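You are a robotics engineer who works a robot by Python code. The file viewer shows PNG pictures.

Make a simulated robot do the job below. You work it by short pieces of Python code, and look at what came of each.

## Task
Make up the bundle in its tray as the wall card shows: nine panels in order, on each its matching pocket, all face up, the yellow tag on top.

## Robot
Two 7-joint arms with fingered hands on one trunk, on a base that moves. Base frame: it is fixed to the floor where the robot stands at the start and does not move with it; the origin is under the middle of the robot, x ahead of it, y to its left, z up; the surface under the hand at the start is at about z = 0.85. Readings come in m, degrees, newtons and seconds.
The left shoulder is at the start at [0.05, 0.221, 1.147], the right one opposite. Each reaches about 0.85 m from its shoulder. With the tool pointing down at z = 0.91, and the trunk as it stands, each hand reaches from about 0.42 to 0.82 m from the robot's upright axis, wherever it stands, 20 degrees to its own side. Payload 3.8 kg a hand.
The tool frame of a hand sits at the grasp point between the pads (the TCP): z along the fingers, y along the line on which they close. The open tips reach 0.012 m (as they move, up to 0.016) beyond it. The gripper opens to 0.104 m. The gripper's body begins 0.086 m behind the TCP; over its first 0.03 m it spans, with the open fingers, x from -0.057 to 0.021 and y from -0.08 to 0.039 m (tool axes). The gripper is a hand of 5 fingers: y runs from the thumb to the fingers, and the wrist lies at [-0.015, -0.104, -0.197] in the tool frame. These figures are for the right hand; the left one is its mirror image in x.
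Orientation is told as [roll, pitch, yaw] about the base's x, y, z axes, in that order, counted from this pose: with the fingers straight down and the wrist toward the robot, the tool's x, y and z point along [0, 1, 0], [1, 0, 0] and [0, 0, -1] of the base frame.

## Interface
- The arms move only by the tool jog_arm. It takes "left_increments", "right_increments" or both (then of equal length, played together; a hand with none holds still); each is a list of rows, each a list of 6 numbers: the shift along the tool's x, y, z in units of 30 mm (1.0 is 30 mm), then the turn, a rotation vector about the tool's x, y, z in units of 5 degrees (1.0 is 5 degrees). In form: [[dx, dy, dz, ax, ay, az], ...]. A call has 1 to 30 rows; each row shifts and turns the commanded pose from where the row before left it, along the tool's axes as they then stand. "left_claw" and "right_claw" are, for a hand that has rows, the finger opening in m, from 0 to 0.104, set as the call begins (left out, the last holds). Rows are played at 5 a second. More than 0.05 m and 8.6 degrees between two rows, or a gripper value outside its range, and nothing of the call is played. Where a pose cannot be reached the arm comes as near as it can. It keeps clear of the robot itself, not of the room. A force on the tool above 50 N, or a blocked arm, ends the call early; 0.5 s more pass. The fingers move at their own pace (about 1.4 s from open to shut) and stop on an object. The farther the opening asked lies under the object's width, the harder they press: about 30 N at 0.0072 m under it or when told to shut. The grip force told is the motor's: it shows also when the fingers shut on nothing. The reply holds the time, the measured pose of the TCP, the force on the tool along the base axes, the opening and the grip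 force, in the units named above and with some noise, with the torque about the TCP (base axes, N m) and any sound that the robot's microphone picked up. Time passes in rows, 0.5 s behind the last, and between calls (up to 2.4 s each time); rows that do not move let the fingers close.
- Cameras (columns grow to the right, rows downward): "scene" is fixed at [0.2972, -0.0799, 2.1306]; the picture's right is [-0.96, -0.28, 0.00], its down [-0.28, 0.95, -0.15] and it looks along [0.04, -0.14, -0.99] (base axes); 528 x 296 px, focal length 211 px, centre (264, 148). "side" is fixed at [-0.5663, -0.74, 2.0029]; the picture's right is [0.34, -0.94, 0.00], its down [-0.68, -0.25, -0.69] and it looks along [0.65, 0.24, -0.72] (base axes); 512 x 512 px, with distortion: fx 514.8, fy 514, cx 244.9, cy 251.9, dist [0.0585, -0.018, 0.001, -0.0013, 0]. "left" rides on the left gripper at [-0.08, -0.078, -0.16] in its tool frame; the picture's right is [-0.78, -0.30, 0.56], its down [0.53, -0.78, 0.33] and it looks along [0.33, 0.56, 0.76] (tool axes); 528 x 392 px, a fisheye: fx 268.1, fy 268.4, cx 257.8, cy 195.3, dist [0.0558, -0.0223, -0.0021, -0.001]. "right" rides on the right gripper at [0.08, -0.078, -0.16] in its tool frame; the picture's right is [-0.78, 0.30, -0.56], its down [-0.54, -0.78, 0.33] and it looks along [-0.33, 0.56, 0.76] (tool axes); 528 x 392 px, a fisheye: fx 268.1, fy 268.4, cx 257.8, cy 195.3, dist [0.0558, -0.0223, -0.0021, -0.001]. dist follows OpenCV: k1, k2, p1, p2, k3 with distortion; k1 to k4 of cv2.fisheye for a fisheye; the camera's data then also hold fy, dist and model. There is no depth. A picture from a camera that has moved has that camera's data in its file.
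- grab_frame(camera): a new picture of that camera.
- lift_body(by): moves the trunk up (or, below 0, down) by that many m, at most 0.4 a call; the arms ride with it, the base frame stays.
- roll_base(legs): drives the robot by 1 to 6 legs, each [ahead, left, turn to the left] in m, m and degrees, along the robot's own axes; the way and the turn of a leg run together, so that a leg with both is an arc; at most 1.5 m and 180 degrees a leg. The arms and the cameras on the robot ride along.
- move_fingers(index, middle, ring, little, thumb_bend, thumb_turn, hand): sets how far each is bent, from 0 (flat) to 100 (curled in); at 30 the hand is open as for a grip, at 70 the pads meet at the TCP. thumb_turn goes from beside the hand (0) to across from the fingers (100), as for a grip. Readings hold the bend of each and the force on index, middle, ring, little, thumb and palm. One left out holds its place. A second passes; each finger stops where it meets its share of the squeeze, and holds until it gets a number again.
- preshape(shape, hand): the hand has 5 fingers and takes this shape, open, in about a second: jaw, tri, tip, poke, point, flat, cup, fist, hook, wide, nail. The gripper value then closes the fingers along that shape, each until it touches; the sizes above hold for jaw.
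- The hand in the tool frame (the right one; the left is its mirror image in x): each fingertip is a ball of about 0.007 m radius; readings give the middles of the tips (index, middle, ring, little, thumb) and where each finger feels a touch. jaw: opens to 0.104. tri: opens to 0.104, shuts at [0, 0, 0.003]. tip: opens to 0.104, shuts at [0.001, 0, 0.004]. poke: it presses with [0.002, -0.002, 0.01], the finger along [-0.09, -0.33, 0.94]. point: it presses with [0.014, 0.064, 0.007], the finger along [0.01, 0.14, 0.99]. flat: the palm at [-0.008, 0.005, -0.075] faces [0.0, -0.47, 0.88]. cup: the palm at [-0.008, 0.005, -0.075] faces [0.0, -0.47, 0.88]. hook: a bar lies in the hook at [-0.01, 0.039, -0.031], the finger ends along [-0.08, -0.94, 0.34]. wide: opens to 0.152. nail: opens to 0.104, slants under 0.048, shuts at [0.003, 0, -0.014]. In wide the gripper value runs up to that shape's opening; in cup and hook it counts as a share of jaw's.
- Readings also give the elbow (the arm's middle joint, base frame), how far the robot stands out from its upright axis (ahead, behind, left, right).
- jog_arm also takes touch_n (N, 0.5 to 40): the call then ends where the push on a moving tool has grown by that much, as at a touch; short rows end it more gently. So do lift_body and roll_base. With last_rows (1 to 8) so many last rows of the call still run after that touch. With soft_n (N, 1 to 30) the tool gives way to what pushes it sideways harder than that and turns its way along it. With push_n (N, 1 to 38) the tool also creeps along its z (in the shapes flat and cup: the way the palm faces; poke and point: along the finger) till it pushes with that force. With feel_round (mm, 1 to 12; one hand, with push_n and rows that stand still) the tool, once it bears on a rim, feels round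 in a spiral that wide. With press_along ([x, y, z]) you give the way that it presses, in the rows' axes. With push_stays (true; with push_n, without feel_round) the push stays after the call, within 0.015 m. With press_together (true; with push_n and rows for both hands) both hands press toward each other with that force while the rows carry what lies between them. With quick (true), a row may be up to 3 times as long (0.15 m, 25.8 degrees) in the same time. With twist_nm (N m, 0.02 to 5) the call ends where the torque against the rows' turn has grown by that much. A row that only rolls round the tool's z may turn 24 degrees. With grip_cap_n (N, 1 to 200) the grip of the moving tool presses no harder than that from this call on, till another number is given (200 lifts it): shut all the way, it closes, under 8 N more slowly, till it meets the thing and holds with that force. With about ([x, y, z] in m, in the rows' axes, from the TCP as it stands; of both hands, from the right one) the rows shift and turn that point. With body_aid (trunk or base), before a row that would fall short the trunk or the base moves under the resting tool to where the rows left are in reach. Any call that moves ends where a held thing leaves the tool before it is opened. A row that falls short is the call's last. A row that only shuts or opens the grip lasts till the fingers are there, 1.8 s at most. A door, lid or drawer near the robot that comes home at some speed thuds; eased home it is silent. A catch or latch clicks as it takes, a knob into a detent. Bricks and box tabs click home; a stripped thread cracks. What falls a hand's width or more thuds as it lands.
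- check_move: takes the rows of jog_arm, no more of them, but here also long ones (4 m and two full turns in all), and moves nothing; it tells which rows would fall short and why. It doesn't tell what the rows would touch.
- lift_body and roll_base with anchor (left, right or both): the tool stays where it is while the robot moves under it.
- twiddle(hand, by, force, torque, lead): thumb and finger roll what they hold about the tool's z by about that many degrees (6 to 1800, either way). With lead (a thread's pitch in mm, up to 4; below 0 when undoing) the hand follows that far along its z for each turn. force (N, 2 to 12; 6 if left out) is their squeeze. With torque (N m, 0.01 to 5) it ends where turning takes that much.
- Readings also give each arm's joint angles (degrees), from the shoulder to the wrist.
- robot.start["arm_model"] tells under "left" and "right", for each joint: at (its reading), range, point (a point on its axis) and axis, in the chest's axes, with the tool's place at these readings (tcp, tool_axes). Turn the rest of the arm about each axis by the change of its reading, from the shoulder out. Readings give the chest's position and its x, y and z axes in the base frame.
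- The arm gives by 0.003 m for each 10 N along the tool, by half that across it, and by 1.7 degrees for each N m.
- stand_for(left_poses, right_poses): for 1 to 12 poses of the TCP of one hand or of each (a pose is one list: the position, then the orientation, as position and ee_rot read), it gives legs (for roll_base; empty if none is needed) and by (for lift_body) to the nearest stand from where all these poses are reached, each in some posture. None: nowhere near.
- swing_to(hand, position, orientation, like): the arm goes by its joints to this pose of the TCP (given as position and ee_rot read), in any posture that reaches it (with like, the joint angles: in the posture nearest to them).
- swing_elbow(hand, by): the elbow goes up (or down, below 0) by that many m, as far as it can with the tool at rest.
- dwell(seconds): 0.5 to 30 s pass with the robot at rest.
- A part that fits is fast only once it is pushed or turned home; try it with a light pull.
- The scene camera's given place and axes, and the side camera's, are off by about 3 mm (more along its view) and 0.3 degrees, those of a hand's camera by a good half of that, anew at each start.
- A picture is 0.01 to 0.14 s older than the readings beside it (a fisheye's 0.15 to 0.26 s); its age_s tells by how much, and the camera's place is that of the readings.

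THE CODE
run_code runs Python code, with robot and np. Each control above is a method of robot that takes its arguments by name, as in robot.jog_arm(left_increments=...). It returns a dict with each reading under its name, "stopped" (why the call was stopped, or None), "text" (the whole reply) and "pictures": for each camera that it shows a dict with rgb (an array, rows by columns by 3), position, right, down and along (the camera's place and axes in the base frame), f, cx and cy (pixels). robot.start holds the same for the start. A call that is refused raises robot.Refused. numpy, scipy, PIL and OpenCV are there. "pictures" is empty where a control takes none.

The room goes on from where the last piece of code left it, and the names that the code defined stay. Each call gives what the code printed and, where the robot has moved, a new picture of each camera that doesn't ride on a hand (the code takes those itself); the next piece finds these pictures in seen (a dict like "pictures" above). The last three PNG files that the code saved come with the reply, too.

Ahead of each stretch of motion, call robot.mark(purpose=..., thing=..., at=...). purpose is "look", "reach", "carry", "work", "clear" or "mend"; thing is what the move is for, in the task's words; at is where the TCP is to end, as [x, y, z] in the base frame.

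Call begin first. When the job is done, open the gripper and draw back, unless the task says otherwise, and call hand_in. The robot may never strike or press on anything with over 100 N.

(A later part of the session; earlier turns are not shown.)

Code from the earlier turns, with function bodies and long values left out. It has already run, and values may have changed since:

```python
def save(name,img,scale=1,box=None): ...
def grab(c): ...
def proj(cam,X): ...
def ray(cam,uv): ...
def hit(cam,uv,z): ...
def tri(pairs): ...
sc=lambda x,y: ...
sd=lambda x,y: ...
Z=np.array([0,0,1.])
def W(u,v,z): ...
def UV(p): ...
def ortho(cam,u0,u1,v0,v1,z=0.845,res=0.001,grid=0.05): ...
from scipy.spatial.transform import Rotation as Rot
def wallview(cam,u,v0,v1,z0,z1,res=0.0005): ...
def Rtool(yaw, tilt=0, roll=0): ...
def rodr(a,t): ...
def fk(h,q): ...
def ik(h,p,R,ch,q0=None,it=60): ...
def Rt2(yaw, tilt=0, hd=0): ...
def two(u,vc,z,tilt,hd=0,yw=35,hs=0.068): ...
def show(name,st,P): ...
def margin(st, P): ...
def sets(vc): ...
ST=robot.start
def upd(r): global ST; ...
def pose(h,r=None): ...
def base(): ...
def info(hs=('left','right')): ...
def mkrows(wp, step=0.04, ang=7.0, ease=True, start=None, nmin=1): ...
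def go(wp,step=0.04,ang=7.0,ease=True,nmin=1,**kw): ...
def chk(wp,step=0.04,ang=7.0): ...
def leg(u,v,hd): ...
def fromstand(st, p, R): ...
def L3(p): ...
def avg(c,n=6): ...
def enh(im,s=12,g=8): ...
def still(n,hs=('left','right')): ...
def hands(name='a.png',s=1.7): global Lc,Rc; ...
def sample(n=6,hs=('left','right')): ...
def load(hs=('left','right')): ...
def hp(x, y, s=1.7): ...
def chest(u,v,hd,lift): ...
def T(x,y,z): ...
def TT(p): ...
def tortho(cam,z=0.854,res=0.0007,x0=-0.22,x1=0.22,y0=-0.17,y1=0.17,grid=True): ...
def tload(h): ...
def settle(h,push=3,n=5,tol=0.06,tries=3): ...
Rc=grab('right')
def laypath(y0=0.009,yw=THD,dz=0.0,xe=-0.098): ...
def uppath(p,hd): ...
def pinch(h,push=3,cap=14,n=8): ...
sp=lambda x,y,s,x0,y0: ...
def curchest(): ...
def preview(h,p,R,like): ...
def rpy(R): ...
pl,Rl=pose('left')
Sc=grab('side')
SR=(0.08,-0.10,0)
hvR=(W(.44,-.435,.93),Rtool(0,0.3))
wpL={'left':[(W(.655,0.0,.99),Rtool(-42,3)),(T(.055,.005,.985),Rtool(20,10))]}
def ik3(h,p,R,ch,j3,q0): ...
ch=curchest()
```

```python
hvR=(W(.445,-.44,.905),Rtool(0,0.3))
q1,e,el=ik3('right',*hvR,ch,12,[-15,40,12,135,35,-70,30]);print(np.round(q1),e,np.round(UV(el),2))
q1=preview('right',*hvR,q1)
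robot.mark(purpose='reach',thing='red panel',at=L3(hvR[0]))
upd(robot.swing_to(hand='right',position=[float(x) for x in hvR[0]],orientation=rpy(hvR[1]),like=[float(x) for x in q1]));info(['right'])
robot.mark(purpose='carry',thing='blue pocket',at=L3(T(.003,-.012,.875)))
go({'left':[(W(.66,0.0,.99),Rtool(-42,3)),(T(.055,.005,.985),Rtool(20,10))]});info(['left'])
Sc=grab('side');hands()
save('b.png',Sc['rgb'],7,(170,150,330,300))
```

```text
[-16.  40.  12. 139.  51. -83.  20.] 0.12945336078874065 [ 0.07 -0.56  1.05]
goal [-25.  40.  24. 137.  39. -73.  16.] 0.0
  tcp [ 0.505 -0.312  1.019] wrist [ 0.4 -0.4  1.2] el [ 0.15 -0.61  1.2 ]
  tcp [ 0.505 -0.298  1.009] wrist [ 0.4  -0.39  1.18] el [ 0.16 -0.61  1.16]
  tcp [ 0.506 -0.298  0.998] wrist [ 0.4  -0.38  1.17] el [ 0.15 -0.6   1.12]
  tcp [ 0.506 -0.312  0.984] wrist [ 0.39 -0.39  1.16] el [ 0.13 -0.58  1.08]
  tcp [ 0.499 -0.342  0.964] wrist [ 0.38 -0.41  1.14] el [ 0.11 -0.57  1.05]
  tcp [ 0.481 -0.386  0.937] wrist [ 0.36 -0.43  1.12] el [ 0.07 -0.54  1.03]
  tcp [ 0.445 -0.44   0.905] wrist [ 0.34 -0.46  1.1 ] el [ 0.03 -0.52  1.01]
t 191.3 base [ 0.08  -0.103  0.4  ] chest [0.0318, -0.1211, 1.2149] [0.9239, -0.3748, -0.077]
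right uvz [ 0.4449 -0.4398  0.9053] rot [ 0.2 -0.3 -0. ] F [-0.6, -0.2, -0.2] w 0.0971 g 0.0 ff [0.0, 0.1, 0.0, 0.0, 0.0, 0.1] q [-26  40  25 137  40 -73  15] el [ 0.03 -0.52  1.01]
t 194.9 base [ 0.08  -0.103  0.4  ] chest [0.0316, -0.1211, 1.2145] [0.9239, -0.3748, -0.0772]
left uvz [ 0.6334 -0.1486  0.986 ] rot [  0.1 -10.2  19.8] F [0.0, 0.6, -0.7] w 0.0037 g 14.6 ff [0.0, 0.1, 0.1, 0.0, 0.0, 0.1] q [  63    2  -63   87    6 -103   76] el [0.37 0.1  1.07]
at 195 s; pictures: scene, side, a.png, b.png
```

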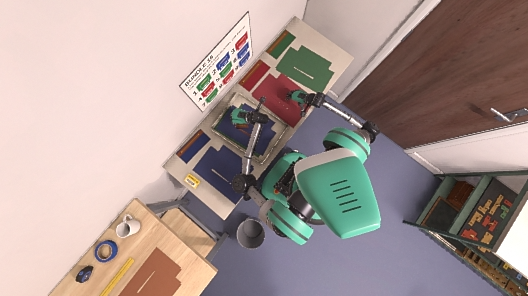

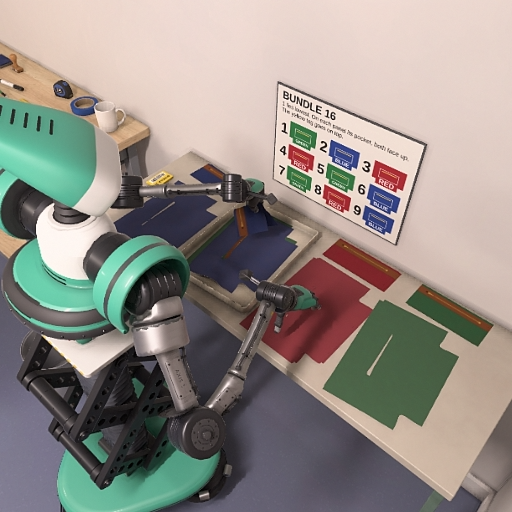

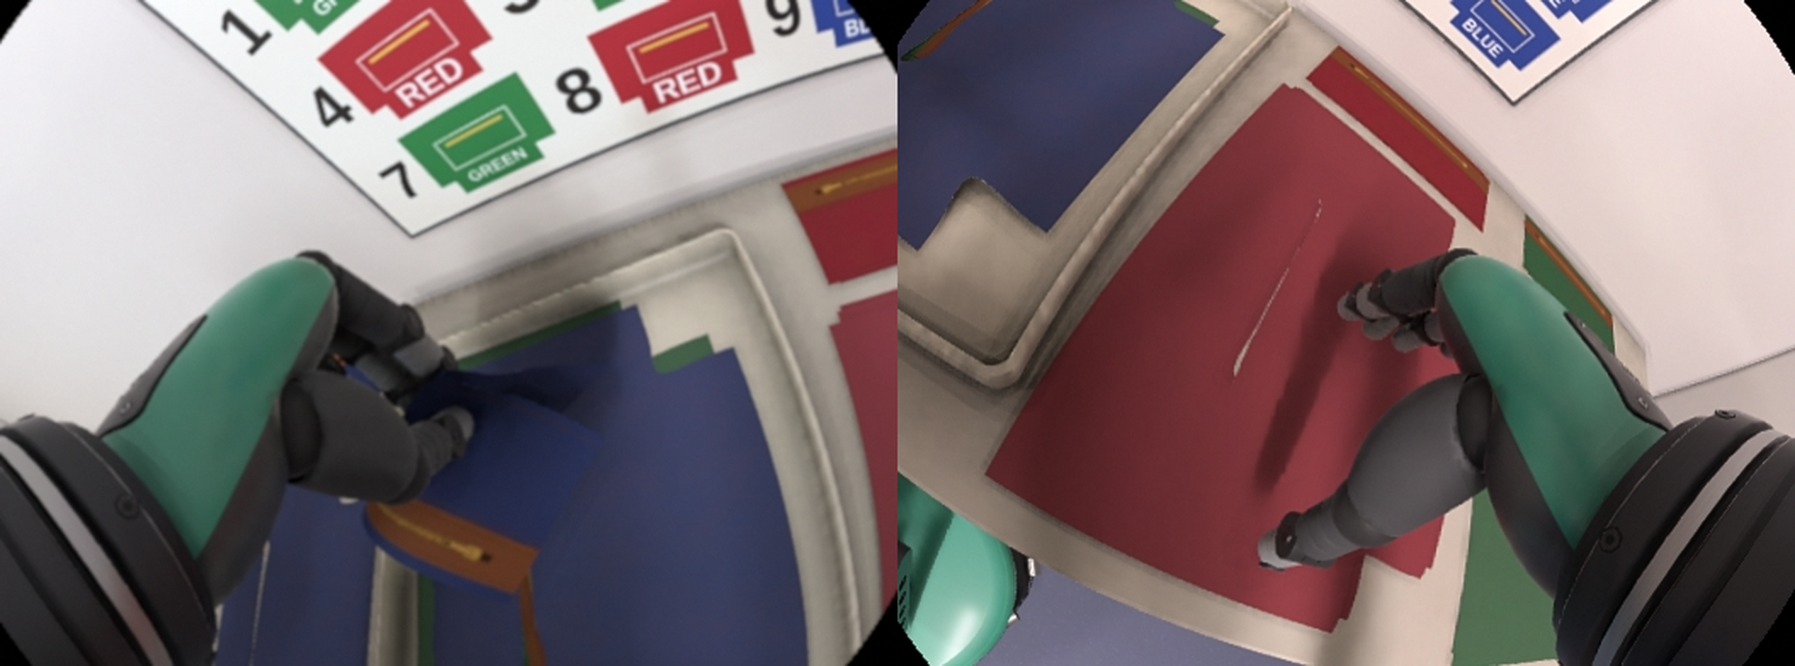

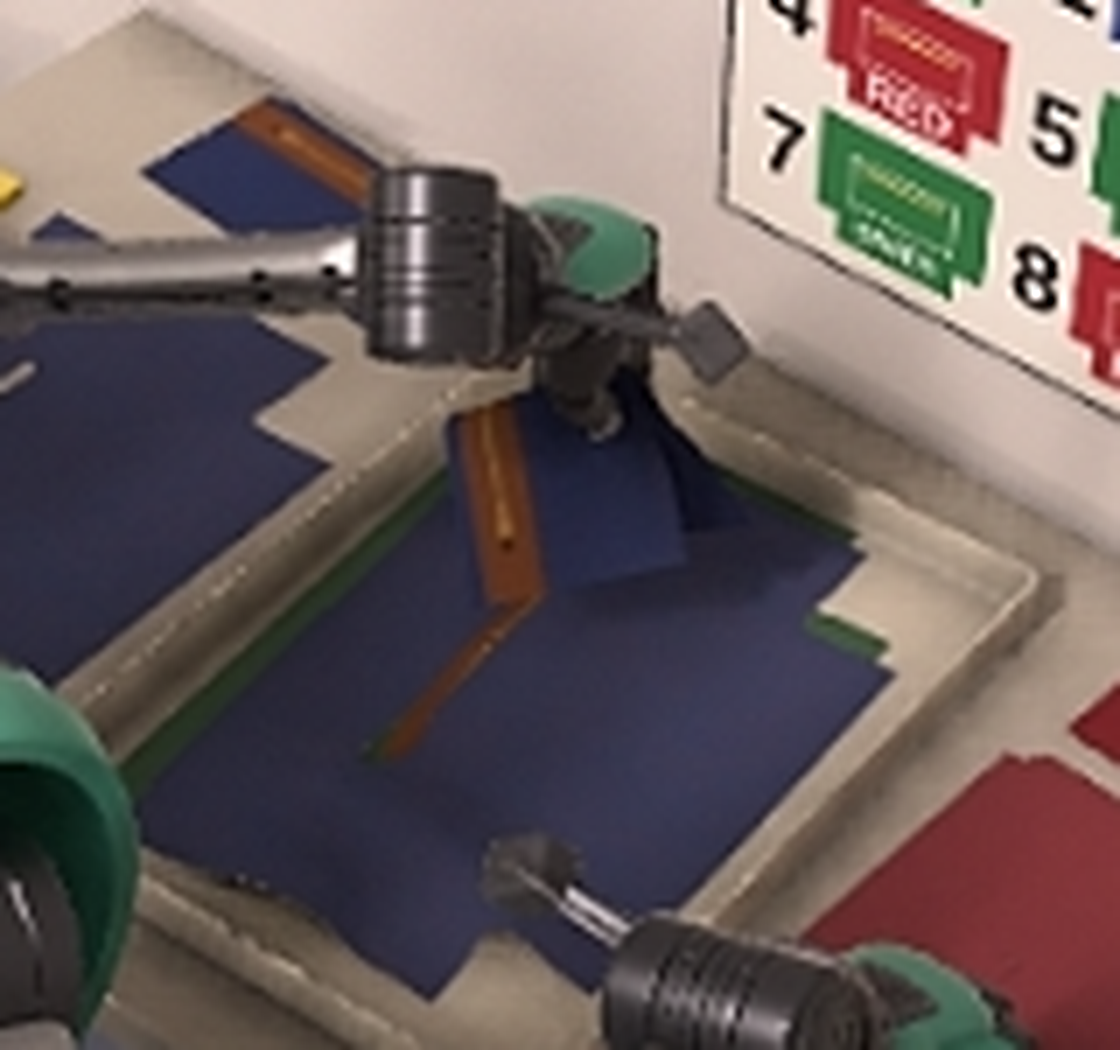

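```python
go({'left':[(T(.075,.0,.955),Rtool(20,10)),(T(.045,-.008,.915),Rtool(20,6)),(T(.018,-.015,.871),Rtool(20,0.4))]},step=0.018);info(['left'])
hands('b.png')
robot.mark(purpose='clear',thing='blue pocket',at=L3(T(.0,.0,.93)))
upd(robot.jog_arm(left_increments=[[0,-0.005/0.03,0,0,0,0]]*3+[[0]*6]*2,left_claw=0.085));info(['left'])
pl,Rl=pose('left')
go({'left':[(pl+0.045*Z,Rl)]},step=0.025);info(['left'])
Sc=grab('side');hands()
save('c.png',np.hstack([tortho(c,z=0.858) for c in (Lc,Sc)]))
```

```text
t 199.8 base [ 0.08  -0.103  0.4  ] chest [0.0315, -0.1212, 1.2147] [0.9239, -0.3748, -0.077]
left uvz [ 0.5992 -0.1693  0.8713] rot [-0.3 -0.3 20.3] F [0.1, -0.4, 0.7] w 0.0037 g 13.8 ff [0.1, 0.0, 0.0, 0.0, 0.0, 0.0] q [ 53   0 -66  80   7 -96  80] el [0.34 0.1  1.03]
t 201.2 base [ 0.08  -0.103  0.4  ] chest [0.0316, -0.1211, 1.2146] [0.9239, -0.3748, -0.077]
left uvz [ 0.586  -0.1752  0.8708] rot [-0.3 -0.3 20.3] F [0.2, -0.4, 0.5] w 0.0842 g 0.1 ff [0.0, 0.1, 0.0, 0.1, 0.0, 0.0] q [ 52   0 -66  82   6 -97  81] el [0.34 0.1  1.02]
t 202.2 base [ 0.08  -0.103  0.4  ] chest [0.0315, -0.1212, 1.2146] [0.9239, -0.3748, -0.077]
left uvz [ 0.5861 -0.177   0.9158] rot [-0.3 -0.3 20.3] F [0.0, -0.7, 0.0] w 0.0841 g 0.0 ff [0.0, 0.0, 0.0, 0.0, 0.1, 0.1] q [  56    0  -65   85    9 -103   80] el [0.35 0.09 1.04]
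at 203 s; pictures: scene, side, b.png, a.png, c.png
```

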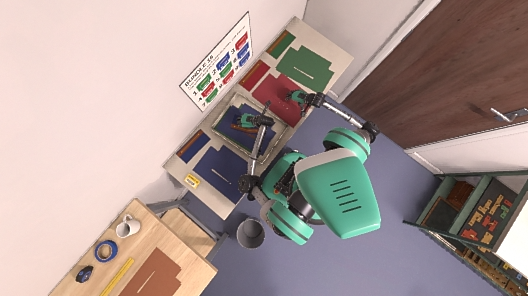

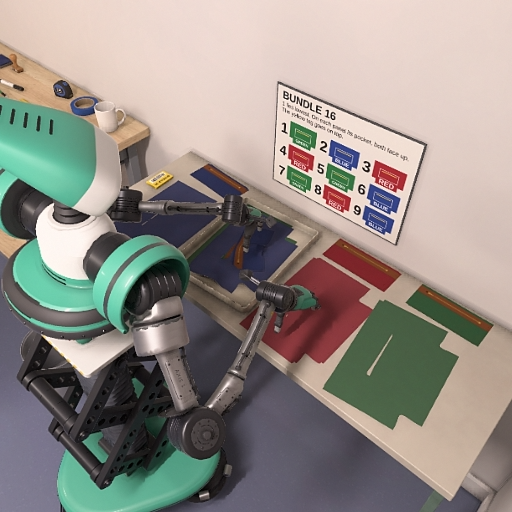

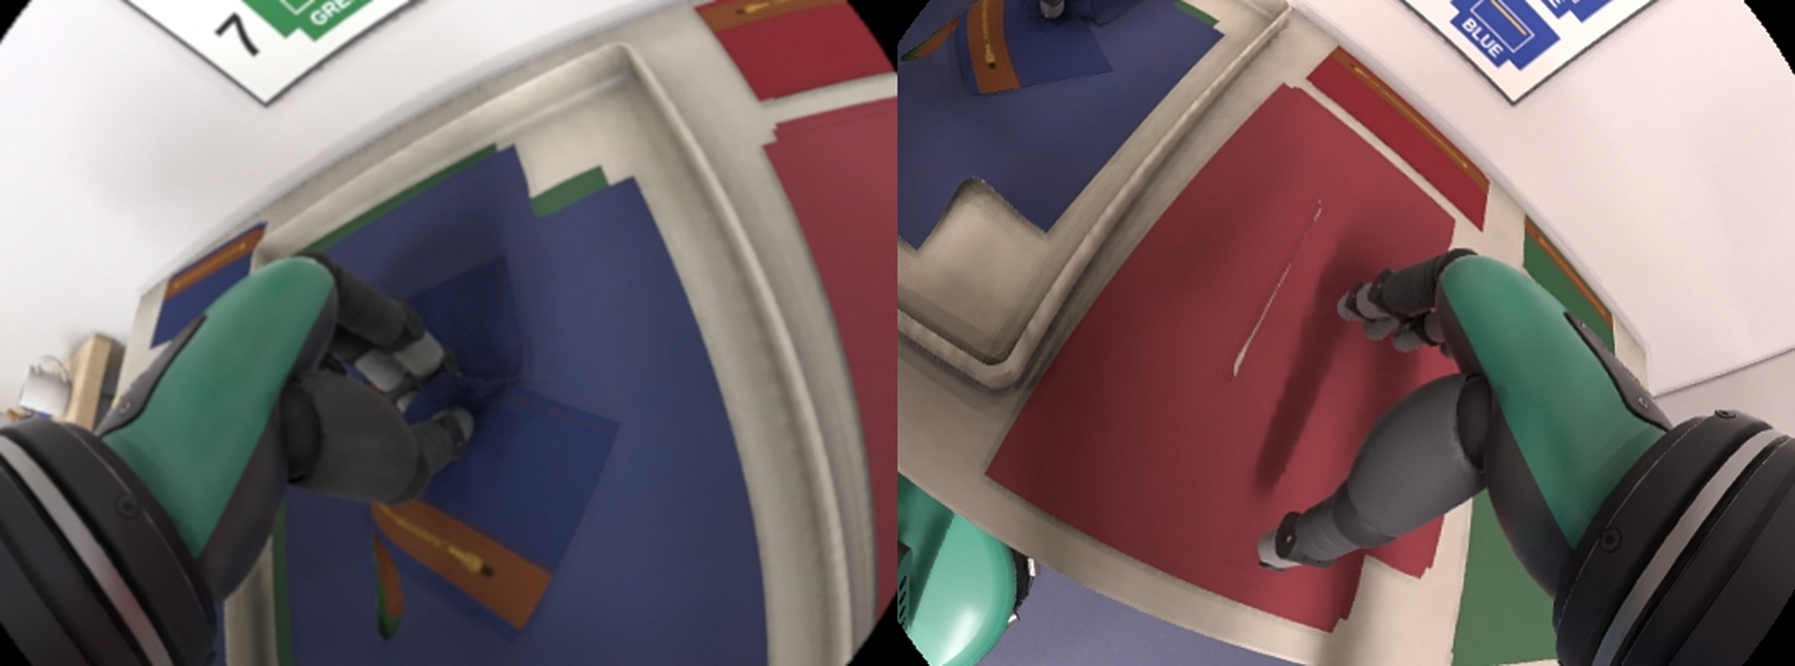

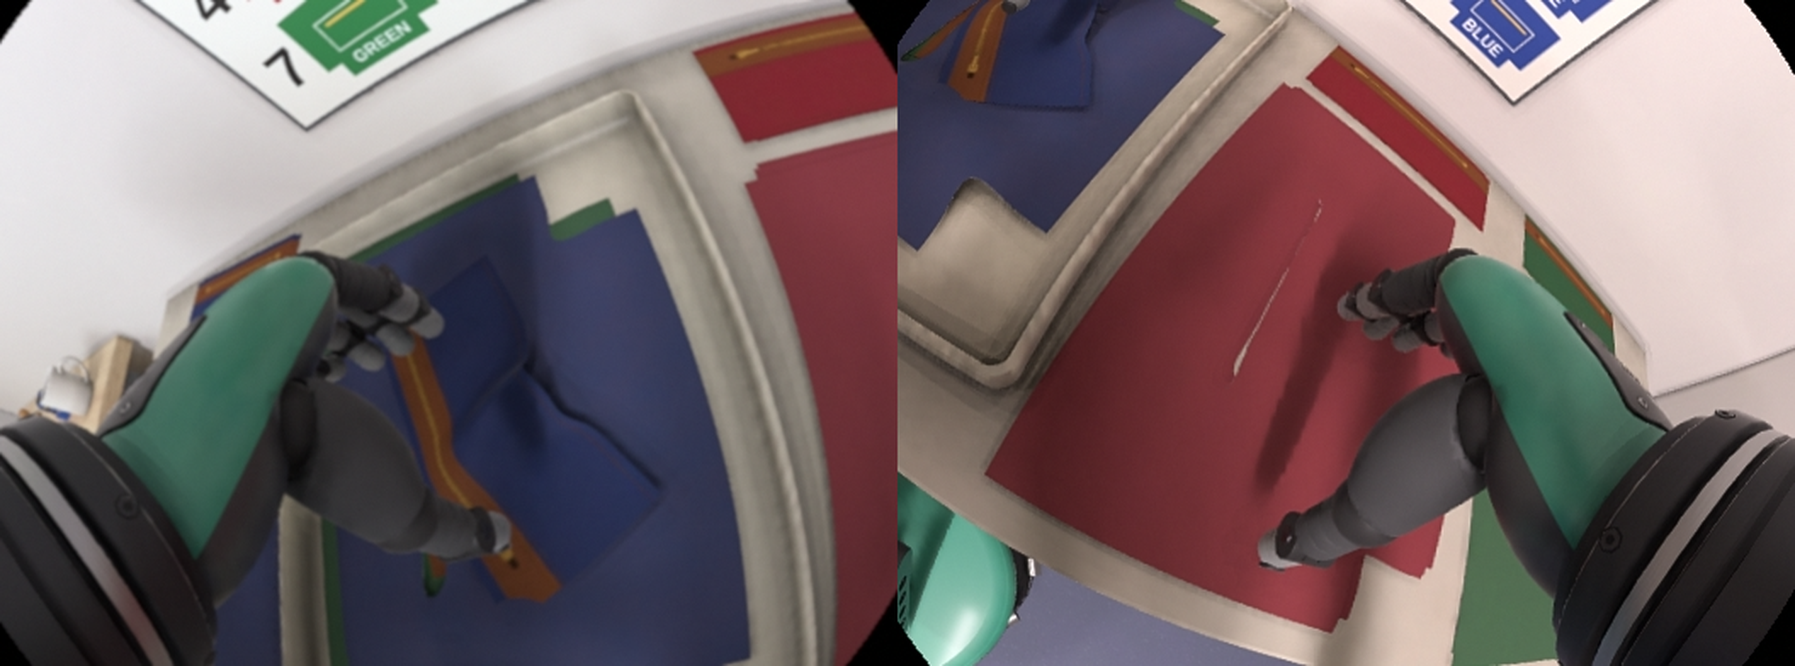

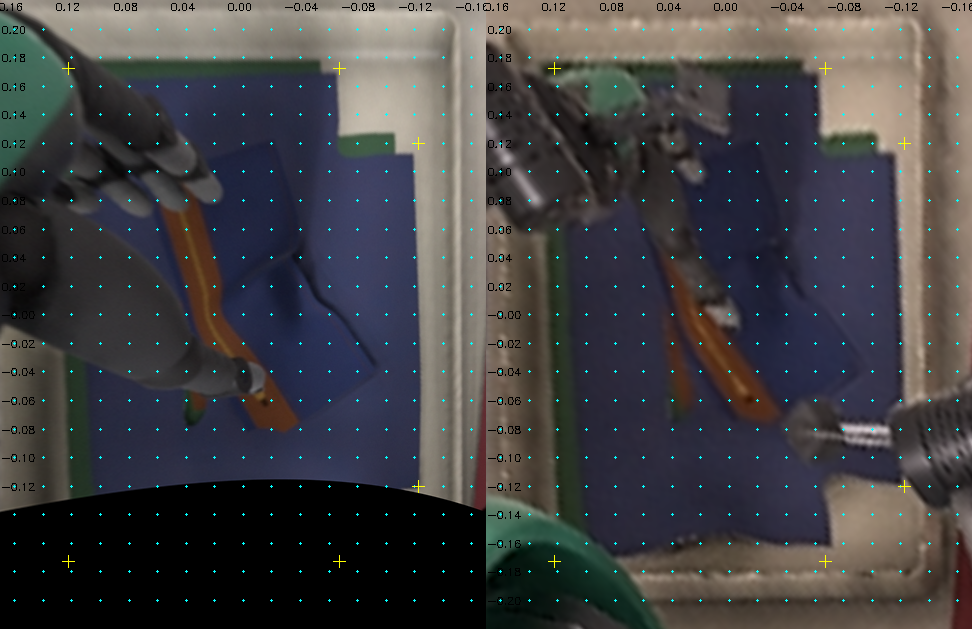

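```python
robot.mark(purpose='mend',thing='blue pocket',at=L3(T(.03,-.022,.868)))
go({'left':[(T(.028,-.024,.912),Rtool(25,0.2)),(T(.033,-.026,.871),Rtool(26,0.2))]},step=0.012,left_claw=0.016,grip_cap_n=200);info(['left'])
hands('b.png')
print(ST['left_fingertips'])
save('c.png',np.hstack([tortho(c,z=0.858) for c in (Lc,Rc)]))
```

```text
t 205.3 base [ 0.08  -0.103  0.4  ] chest [0.0317, -0.1212, 1.2144] [0.9239, -0.3748, -0.0772]
left uvz [ 0.6139 -0.1804  0.8709] rot [ 0.   0.  25.8] F [-0.2, -0.9, 0.4] w 0.0156 g 0.2 ff [0.1, 0.0, 0.0, 0.0, 0.0, 0.0] q [ 63  -2 -75  71  18 -95  91] el [0.36 0.08 1.07]
[[-0.006, 0.0147, 0.0038], [0.0116, 0.0155, 0.0037], [0.0284, 0.0153, 0.0004], [0.042, 0.017, -0.012], [0.0002, -0.0156, 0.002]]
at 206 s; pictures: scene, side, b.png, c.png
```

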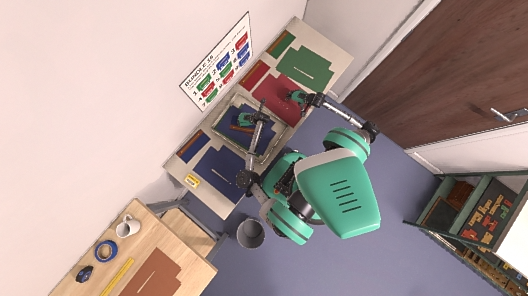

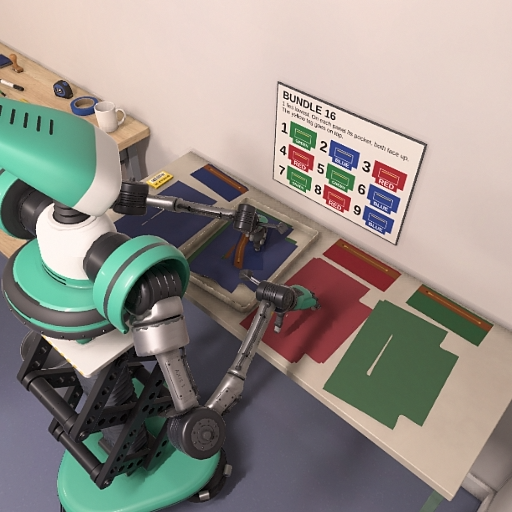

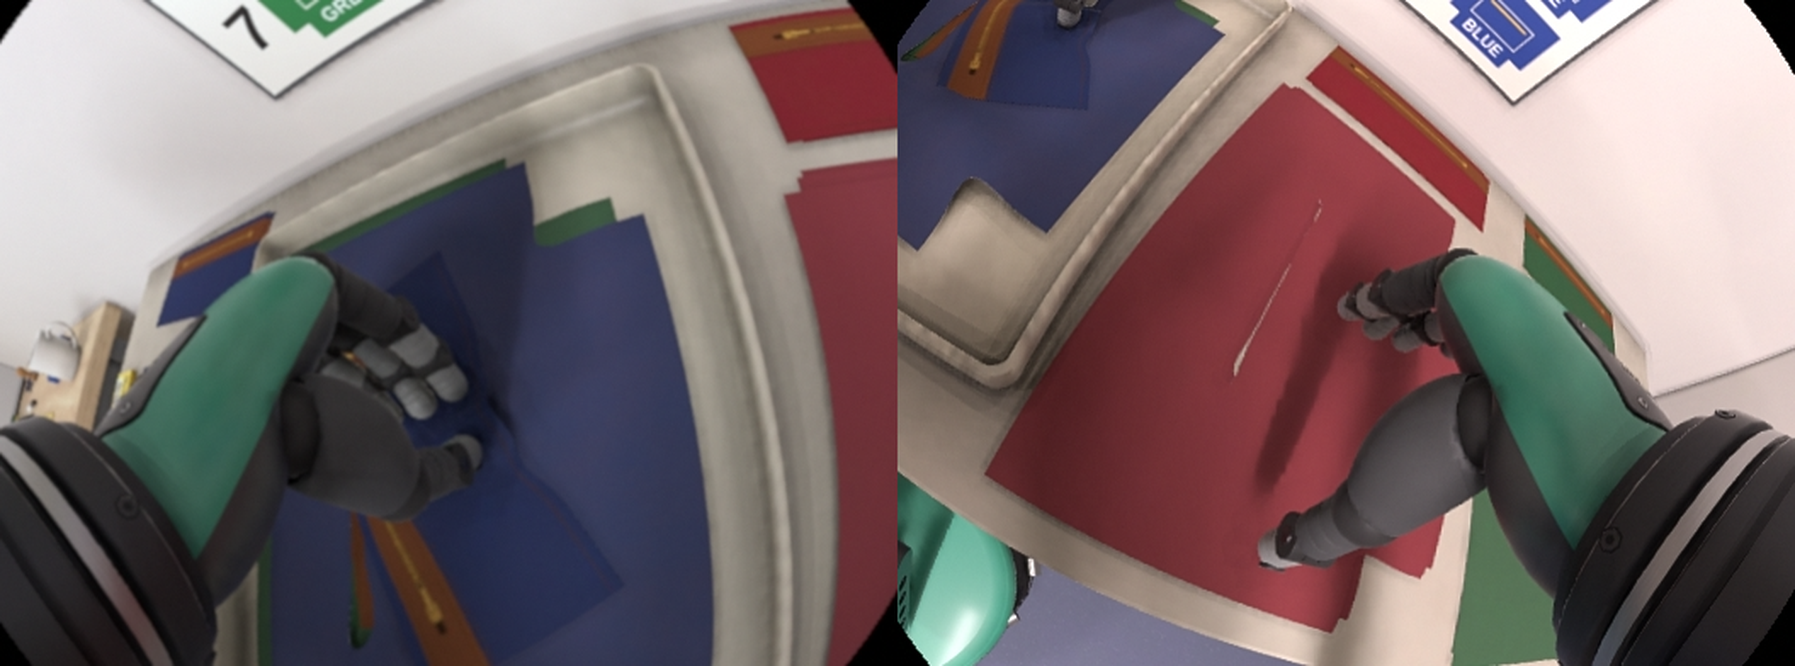

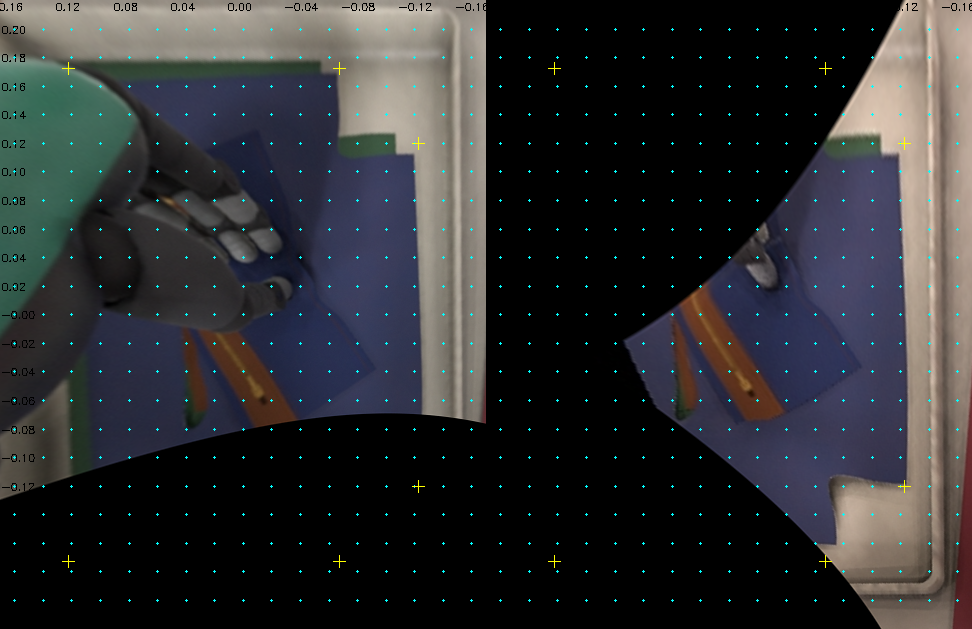

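```python
upd(robot.jog_arm(**still(3,['left']),push_n=1.2));info(['left']);load(['left'])
z=pose('left')[0][2]
go({'left':[(T(.012,-.015,z),Rtool(2,0.2))]},step=0.005,ang=5,ease=False,push_n=1.2);info(['left']);load(['left'])
Lc=grab('left');Rc=grab('right')
save('c.png',np.hstack([tortho(c,z=0.858) for c in (Lc,Rc)]))
```

```text
t 208.7 base [ 0.08  -0.103  0.4  ] chest [0.0317, -0.1211, 1.2144] [0.9239, -0.3748, -0.0772]
left uvz [ 0.6134 -0.1796  0.8702] rot [ 0.   0.  25.8] F [-0.4, 0.0, 0.7] w 0.0156 g 0.0 ff [0.0, 0.0, 0.0, 0.0, 0.0, 0.0] q [ 63  -2 -75  71  18 -94  91] el [0.37 0.08 1.07]
left Ftool [-0.15  0.43 -0.04] Ttool [0.029 0.022 0.   ] load y -0.717 tips [[-0.006, 0.0147, 0.0038], [0.0116, 0.0155, 0.0037]] [0.0002, -0.0156, 0.002]
t 210.4 base [ 0.08  -0.103  0.4  ] chest [0.0316, -0.121, 1.2144] [0.9239, -0.3748, -0.0771]
left uvz [ 0.5935 -0.1722  0.8685] rot [ 0.4 -0.5  2.2] F [0.9, -0.2, 0.9] w 0.0156 g 0.1 ff [0.1, 0.0, 0.0, 0.0, 0.0, 0.1] q [ 61  10 -77  87  21 -84  75] el [0.36 0.14 1.06]
left Ftool [ 0.13  0.92 -0.89] Ttool [0.01  0.028 0.03 ] load y -0.011 tips [[-0.006, 0.0147, 0.0038], [0.0116, 0.0155, 0.0037]] [0.0002, -0.0156, 0.002]
at 211 s; pictures: scene, side, c.png
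```

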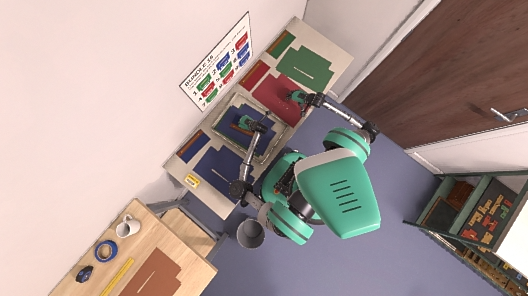

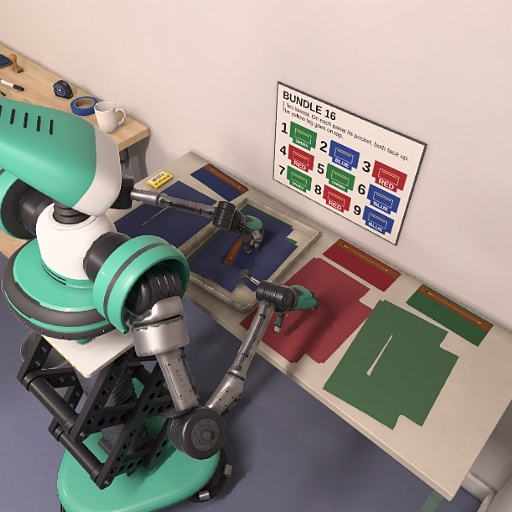

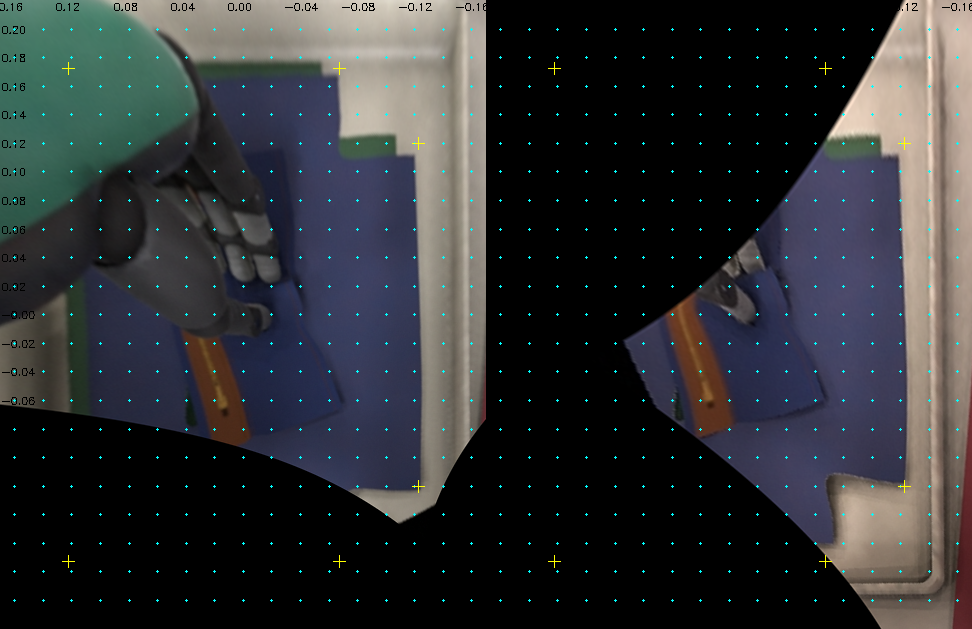

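```python
pl,Rl=pose('left')
restL=(W(.60,.17,1.0),Rtool(-35,3))
robot.mark(purpose='clear',thing='blue pocket',at=L3(restL[0]))
go({'left':[(pl+0.035*Z,Rl),(W(.595,-.06,.975),Rtool(-10,2)),restL]});info()
hands()
save('b.png',ortho(Rc,0.33,0.75,-0.61,-0.29,z=0.852,res=0.0005,grid=0.02))
save('c.png',np.hstack([tortho(c,z=0.858) for c in (Lc,grab('scene'))]))
```

```text
t 213.6 base [ 0.08  -0.103  0.4  ] chest [0.0316, -0.1204, 1.2151] [0.9238, -0.3748, -0.0777]
left uvz [0.601  0.1695 0.9987] rot [ -0.4  -2.9 -35. ] F [-0.8, 0.3, -0.8] w 0.0158 g 0.0 ff [0.0, 0.0, 0.1, 0.1, 0.0, 0.0] q [ 58  70 -50 105  84 -58  -6] el [0.22 0.39 1.16]
right uvz [ 0.4456 -0.44    0.9051] rot [ 0.2 -0.3  0.1] F [0.7, -0.2, -0.4] w 0.0971 g 0.1 ff [0.1, 0.1, 0.0, 0.0, 0.0, 0.1] q [-26  40  25 137  40 -73  16] el [ 0.03 -0.52  1.01]
at 215 s; pictures: scene, side, a.png, b.png, c.png
```

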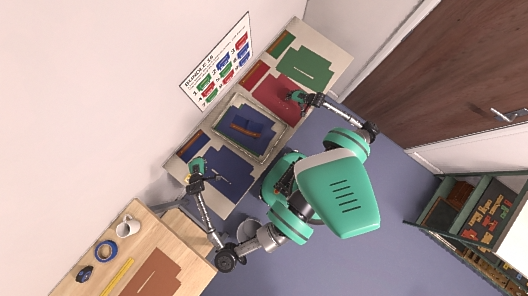

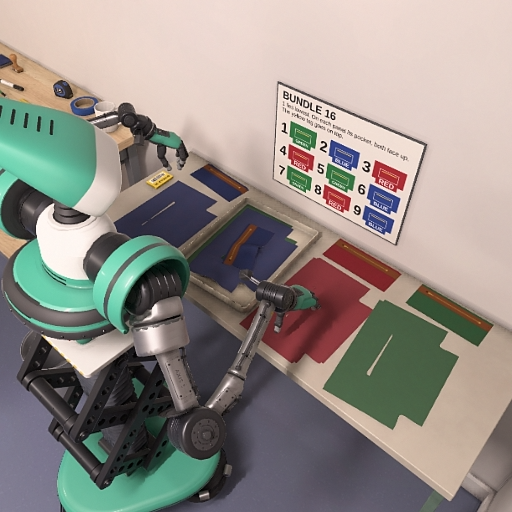

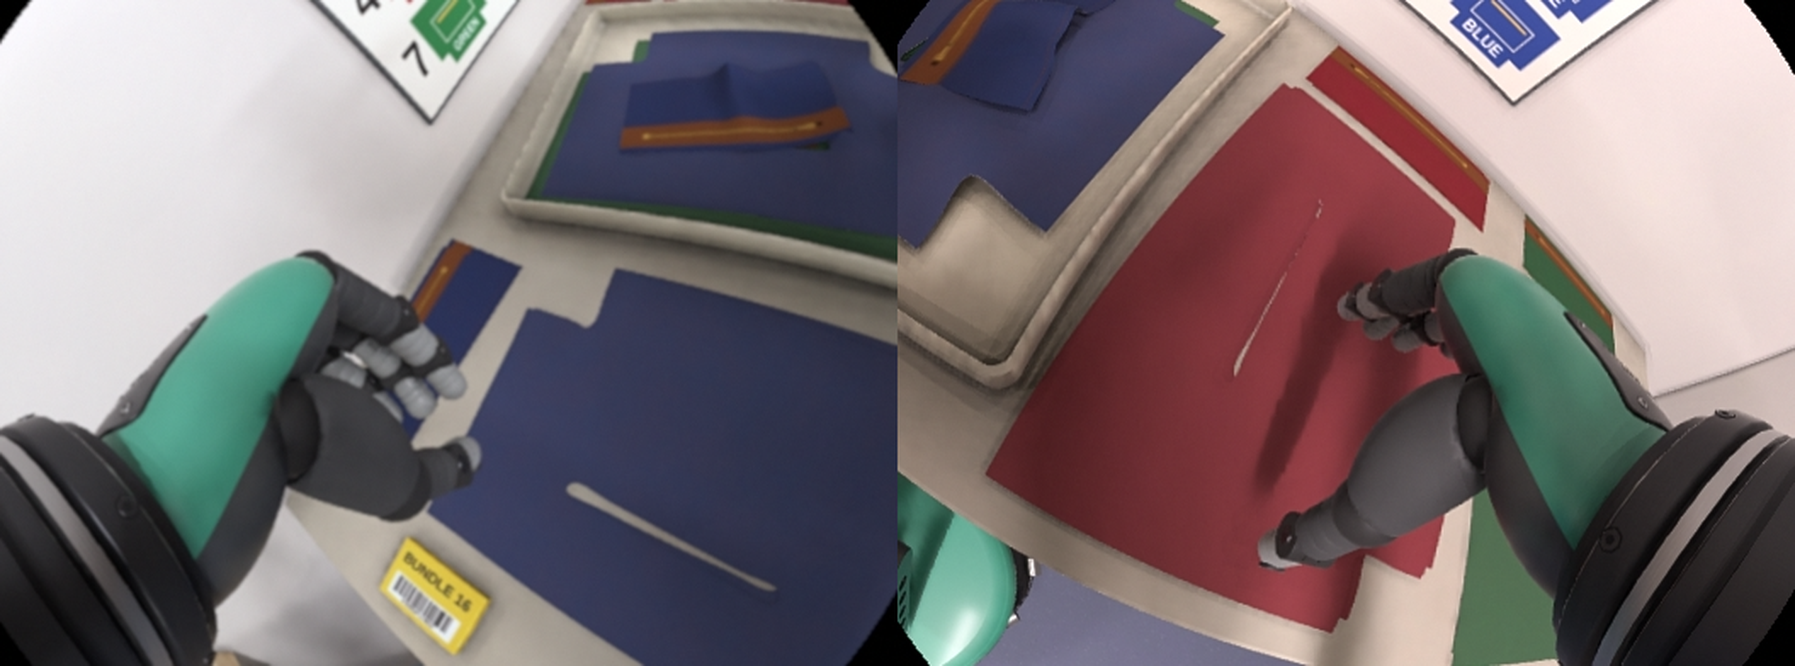

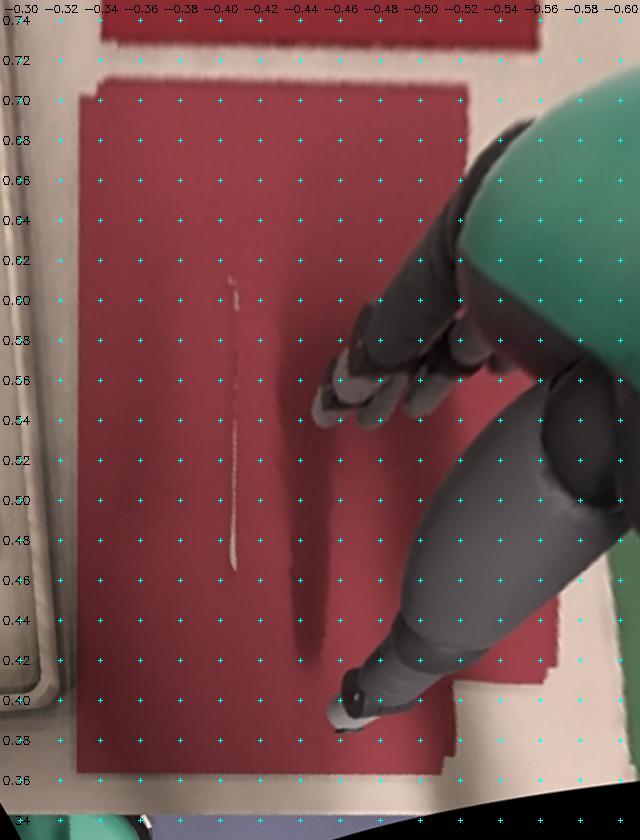

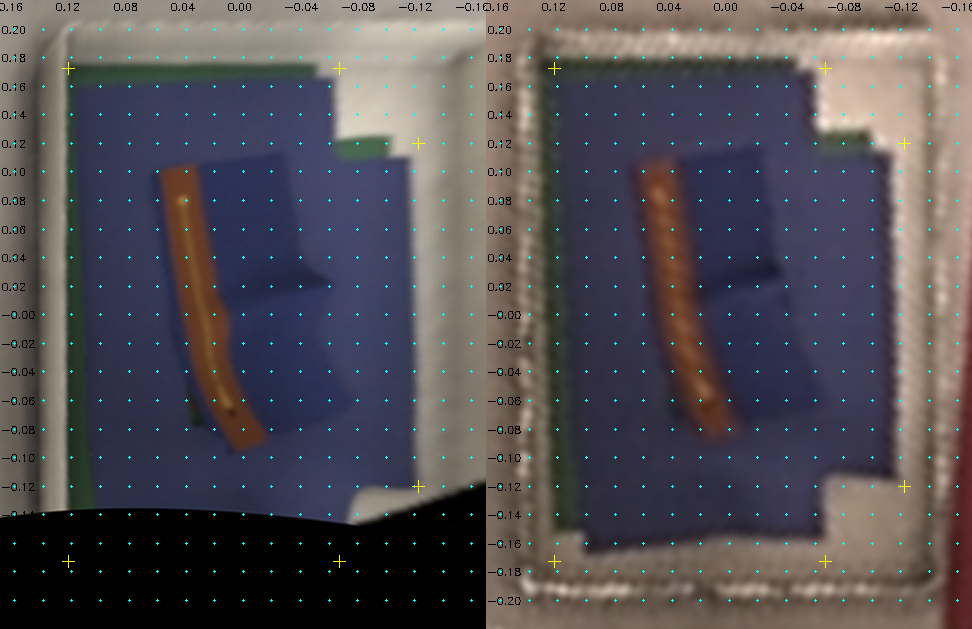

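```python
pk=(W(.433,-.436,.8665),Rtool(0,0.4))
r=chk({'right':[pk,(pk[0]+.03*Z,pk[1]),(W(.51,-.436,1.0),Rtool(0,6))]+uppath(pk[0],0)[1:]})
if 'every row is in reach' in r['text']:
    robot.mark(purpose='reach',thing='red panel',at=L3(pk[0]))
    go({'right':[pk]},step=0.012,right_claw=0.078,grip_cap_n=14);info(['right'])
    settle('right',tol=0.05);info(['right'])
    robot.mark(purpose='work',thing='red panel',at=L3(pose('right')[0]))
    pinch('right',n=10);info(['right'])
    Rc=grab('right');save('a.png',Rc['rgb'],2.5)
```

```text
every row is in reach
right fingertips at the last pose, as now bent (base frame): [[0.47, -0.655, 1.187], [0.464, -0.671, 1.186], [0.459, -0.687, 1.19], [0.444, -0.697, 1.207], [0.366, -0.619, 1.149]]
t 218.8 base [ 0.08  -0.103  0.4  ] chest [0.0317, -0.1206, 1.2151] [0.9238, -0.3748, -0.0778]
right uvz [ 0.4339 -0.4353  0.8677] rot [-0.1 -0.5  0.1] F [0.2, -0.2, -1.1] w 0.0799 g 0.1 ff [0.0, 0.0, 0.0, 0.1, 0.0, 0.0] q [-31  36  22 136  34 -67  14] el [ 0.01 -0.51  1.01]
  settle F 2.3 tx -0.073 z 0.8624 [-0.1, -0.6, -22.1]
  settle F 3.4 tx 0.056 z 0.8624 [-0.2, -0.5, -22.2]
  settle F 3.1 tx 0.052 z 0.8630 [-0.1, -0.4, -22.1]
  settle F 3.6 tx 0.078 z 0.8629 [-0.1, -0.5, -22.1]
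t 223.6 base [ 0.08  -0.103  0.4  ] chest [0.0316, -0.1203, 1.2151] [0.9239, -0.3748, -0.0776]
right uvz [ 0.4332 -0.4363  0.8629] rot [-0.1 -0.5  0.1] F [0.1, 0.5, 3.6] w 0.0663 g 1.6 ff [0.0, 0.1, 0.0, 0.0, 0.0, 0.0] q [-31  36  22 136  34 -66  14] el [ 0.01 -0.5   1.01]
STOPPED: stopped in row 1 (right hand): the held thing left the tool; the commanded pose is now the measured one
  t 224.9 w 0.0224 load [ 1.708 -0.022]
  t 227.1 w 0.0 g 14.5 load [0.507 0.039]
t 227.1 base [ 0.08  -0.103  0.4  ] chest [0.0317, -0.1205, 1.2151] [0.9239, -0.3747, -0.0778]
right uvz [ 0.4331 -0.4359  0.8637] rot [-0.1 -0.5  0.1] F [-0.1, 1.3, 0.5] w 0.0 g 14.5 ff [0.0, 0.1, 0.0, 0.1, 0.0, 0.0] q [-31  36  22 136  34 -66  14] el [ 0.01 -0.5   1.01]
at 227 s; pictures: scene, side, a.png
```

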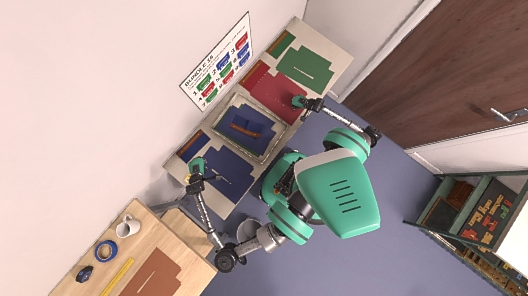

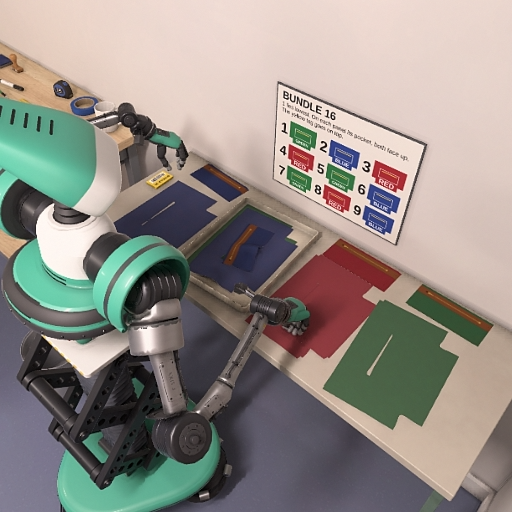

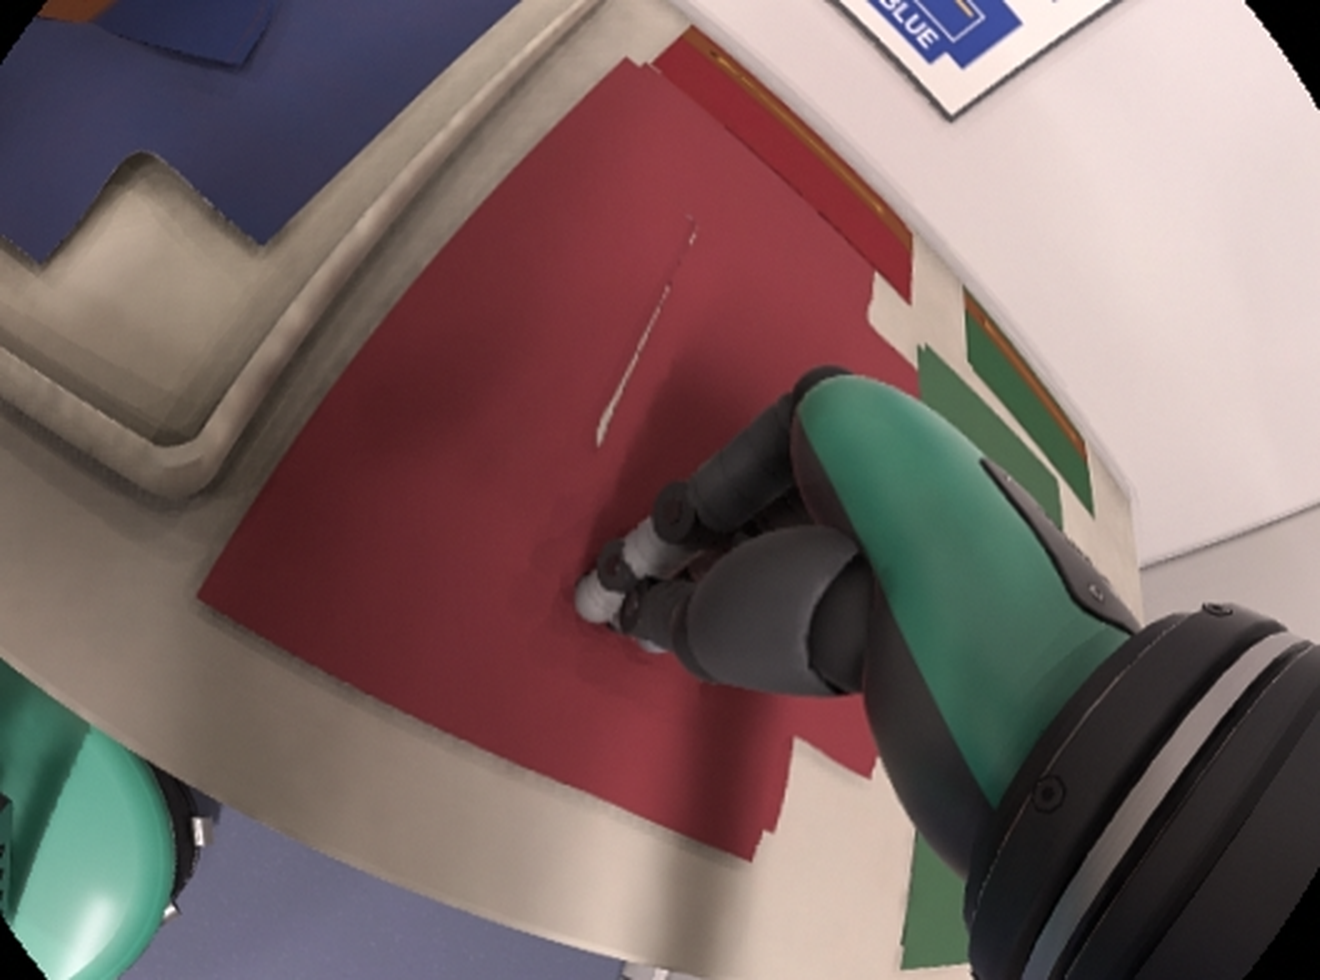

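```python
save('b.png',ortho(Rc,0.33,0.85,-0.61,-0.29,z=0.852,res=0.0006,grid=0.02))
robot.mark(purpose='mend',thing='red panel',at=L3(W(.458,-.436,.866)))
pr,Rr=pose('right')
go({'right':[(pr+0.007*Z,Rr)]},step=0.01)
go({'right':[(W(.458,-.436,.871),Rtool(0,0.2))]},step=0.006,nmin=5,right_claw=0.092,grip_cap_n=14);info(['right'])
Rc=grab('right');Sc=grab('side')
save('a.png',np.hstack([ortho(c,0.33,0.85,-0.61,-0.29,z=0.852,res=0.0006,grid=0.02) for c in (Rc,Sc)]))
```

```text
t 229.9 base [ 0.08  -0.103  0.4  ] chest [0.0317, -0.1206, 1.2151] [0.9238, -0.3748, -0.0778]
right uvz [ 0.4579 -0.4357  0.8716] rot [-0.1 -0.5  0.1] F [-0.1, -0.1, -0.2] w 0.0887 g 0.0 ff [0.0, 0.0, 0.1, 0.0, 0.0, 0.0] q [-24  39  18 132  35 -69  15] el [ 0.03 -0.51  1.01]
at 230 s; pictures: scene, side, b.png, a.png
```

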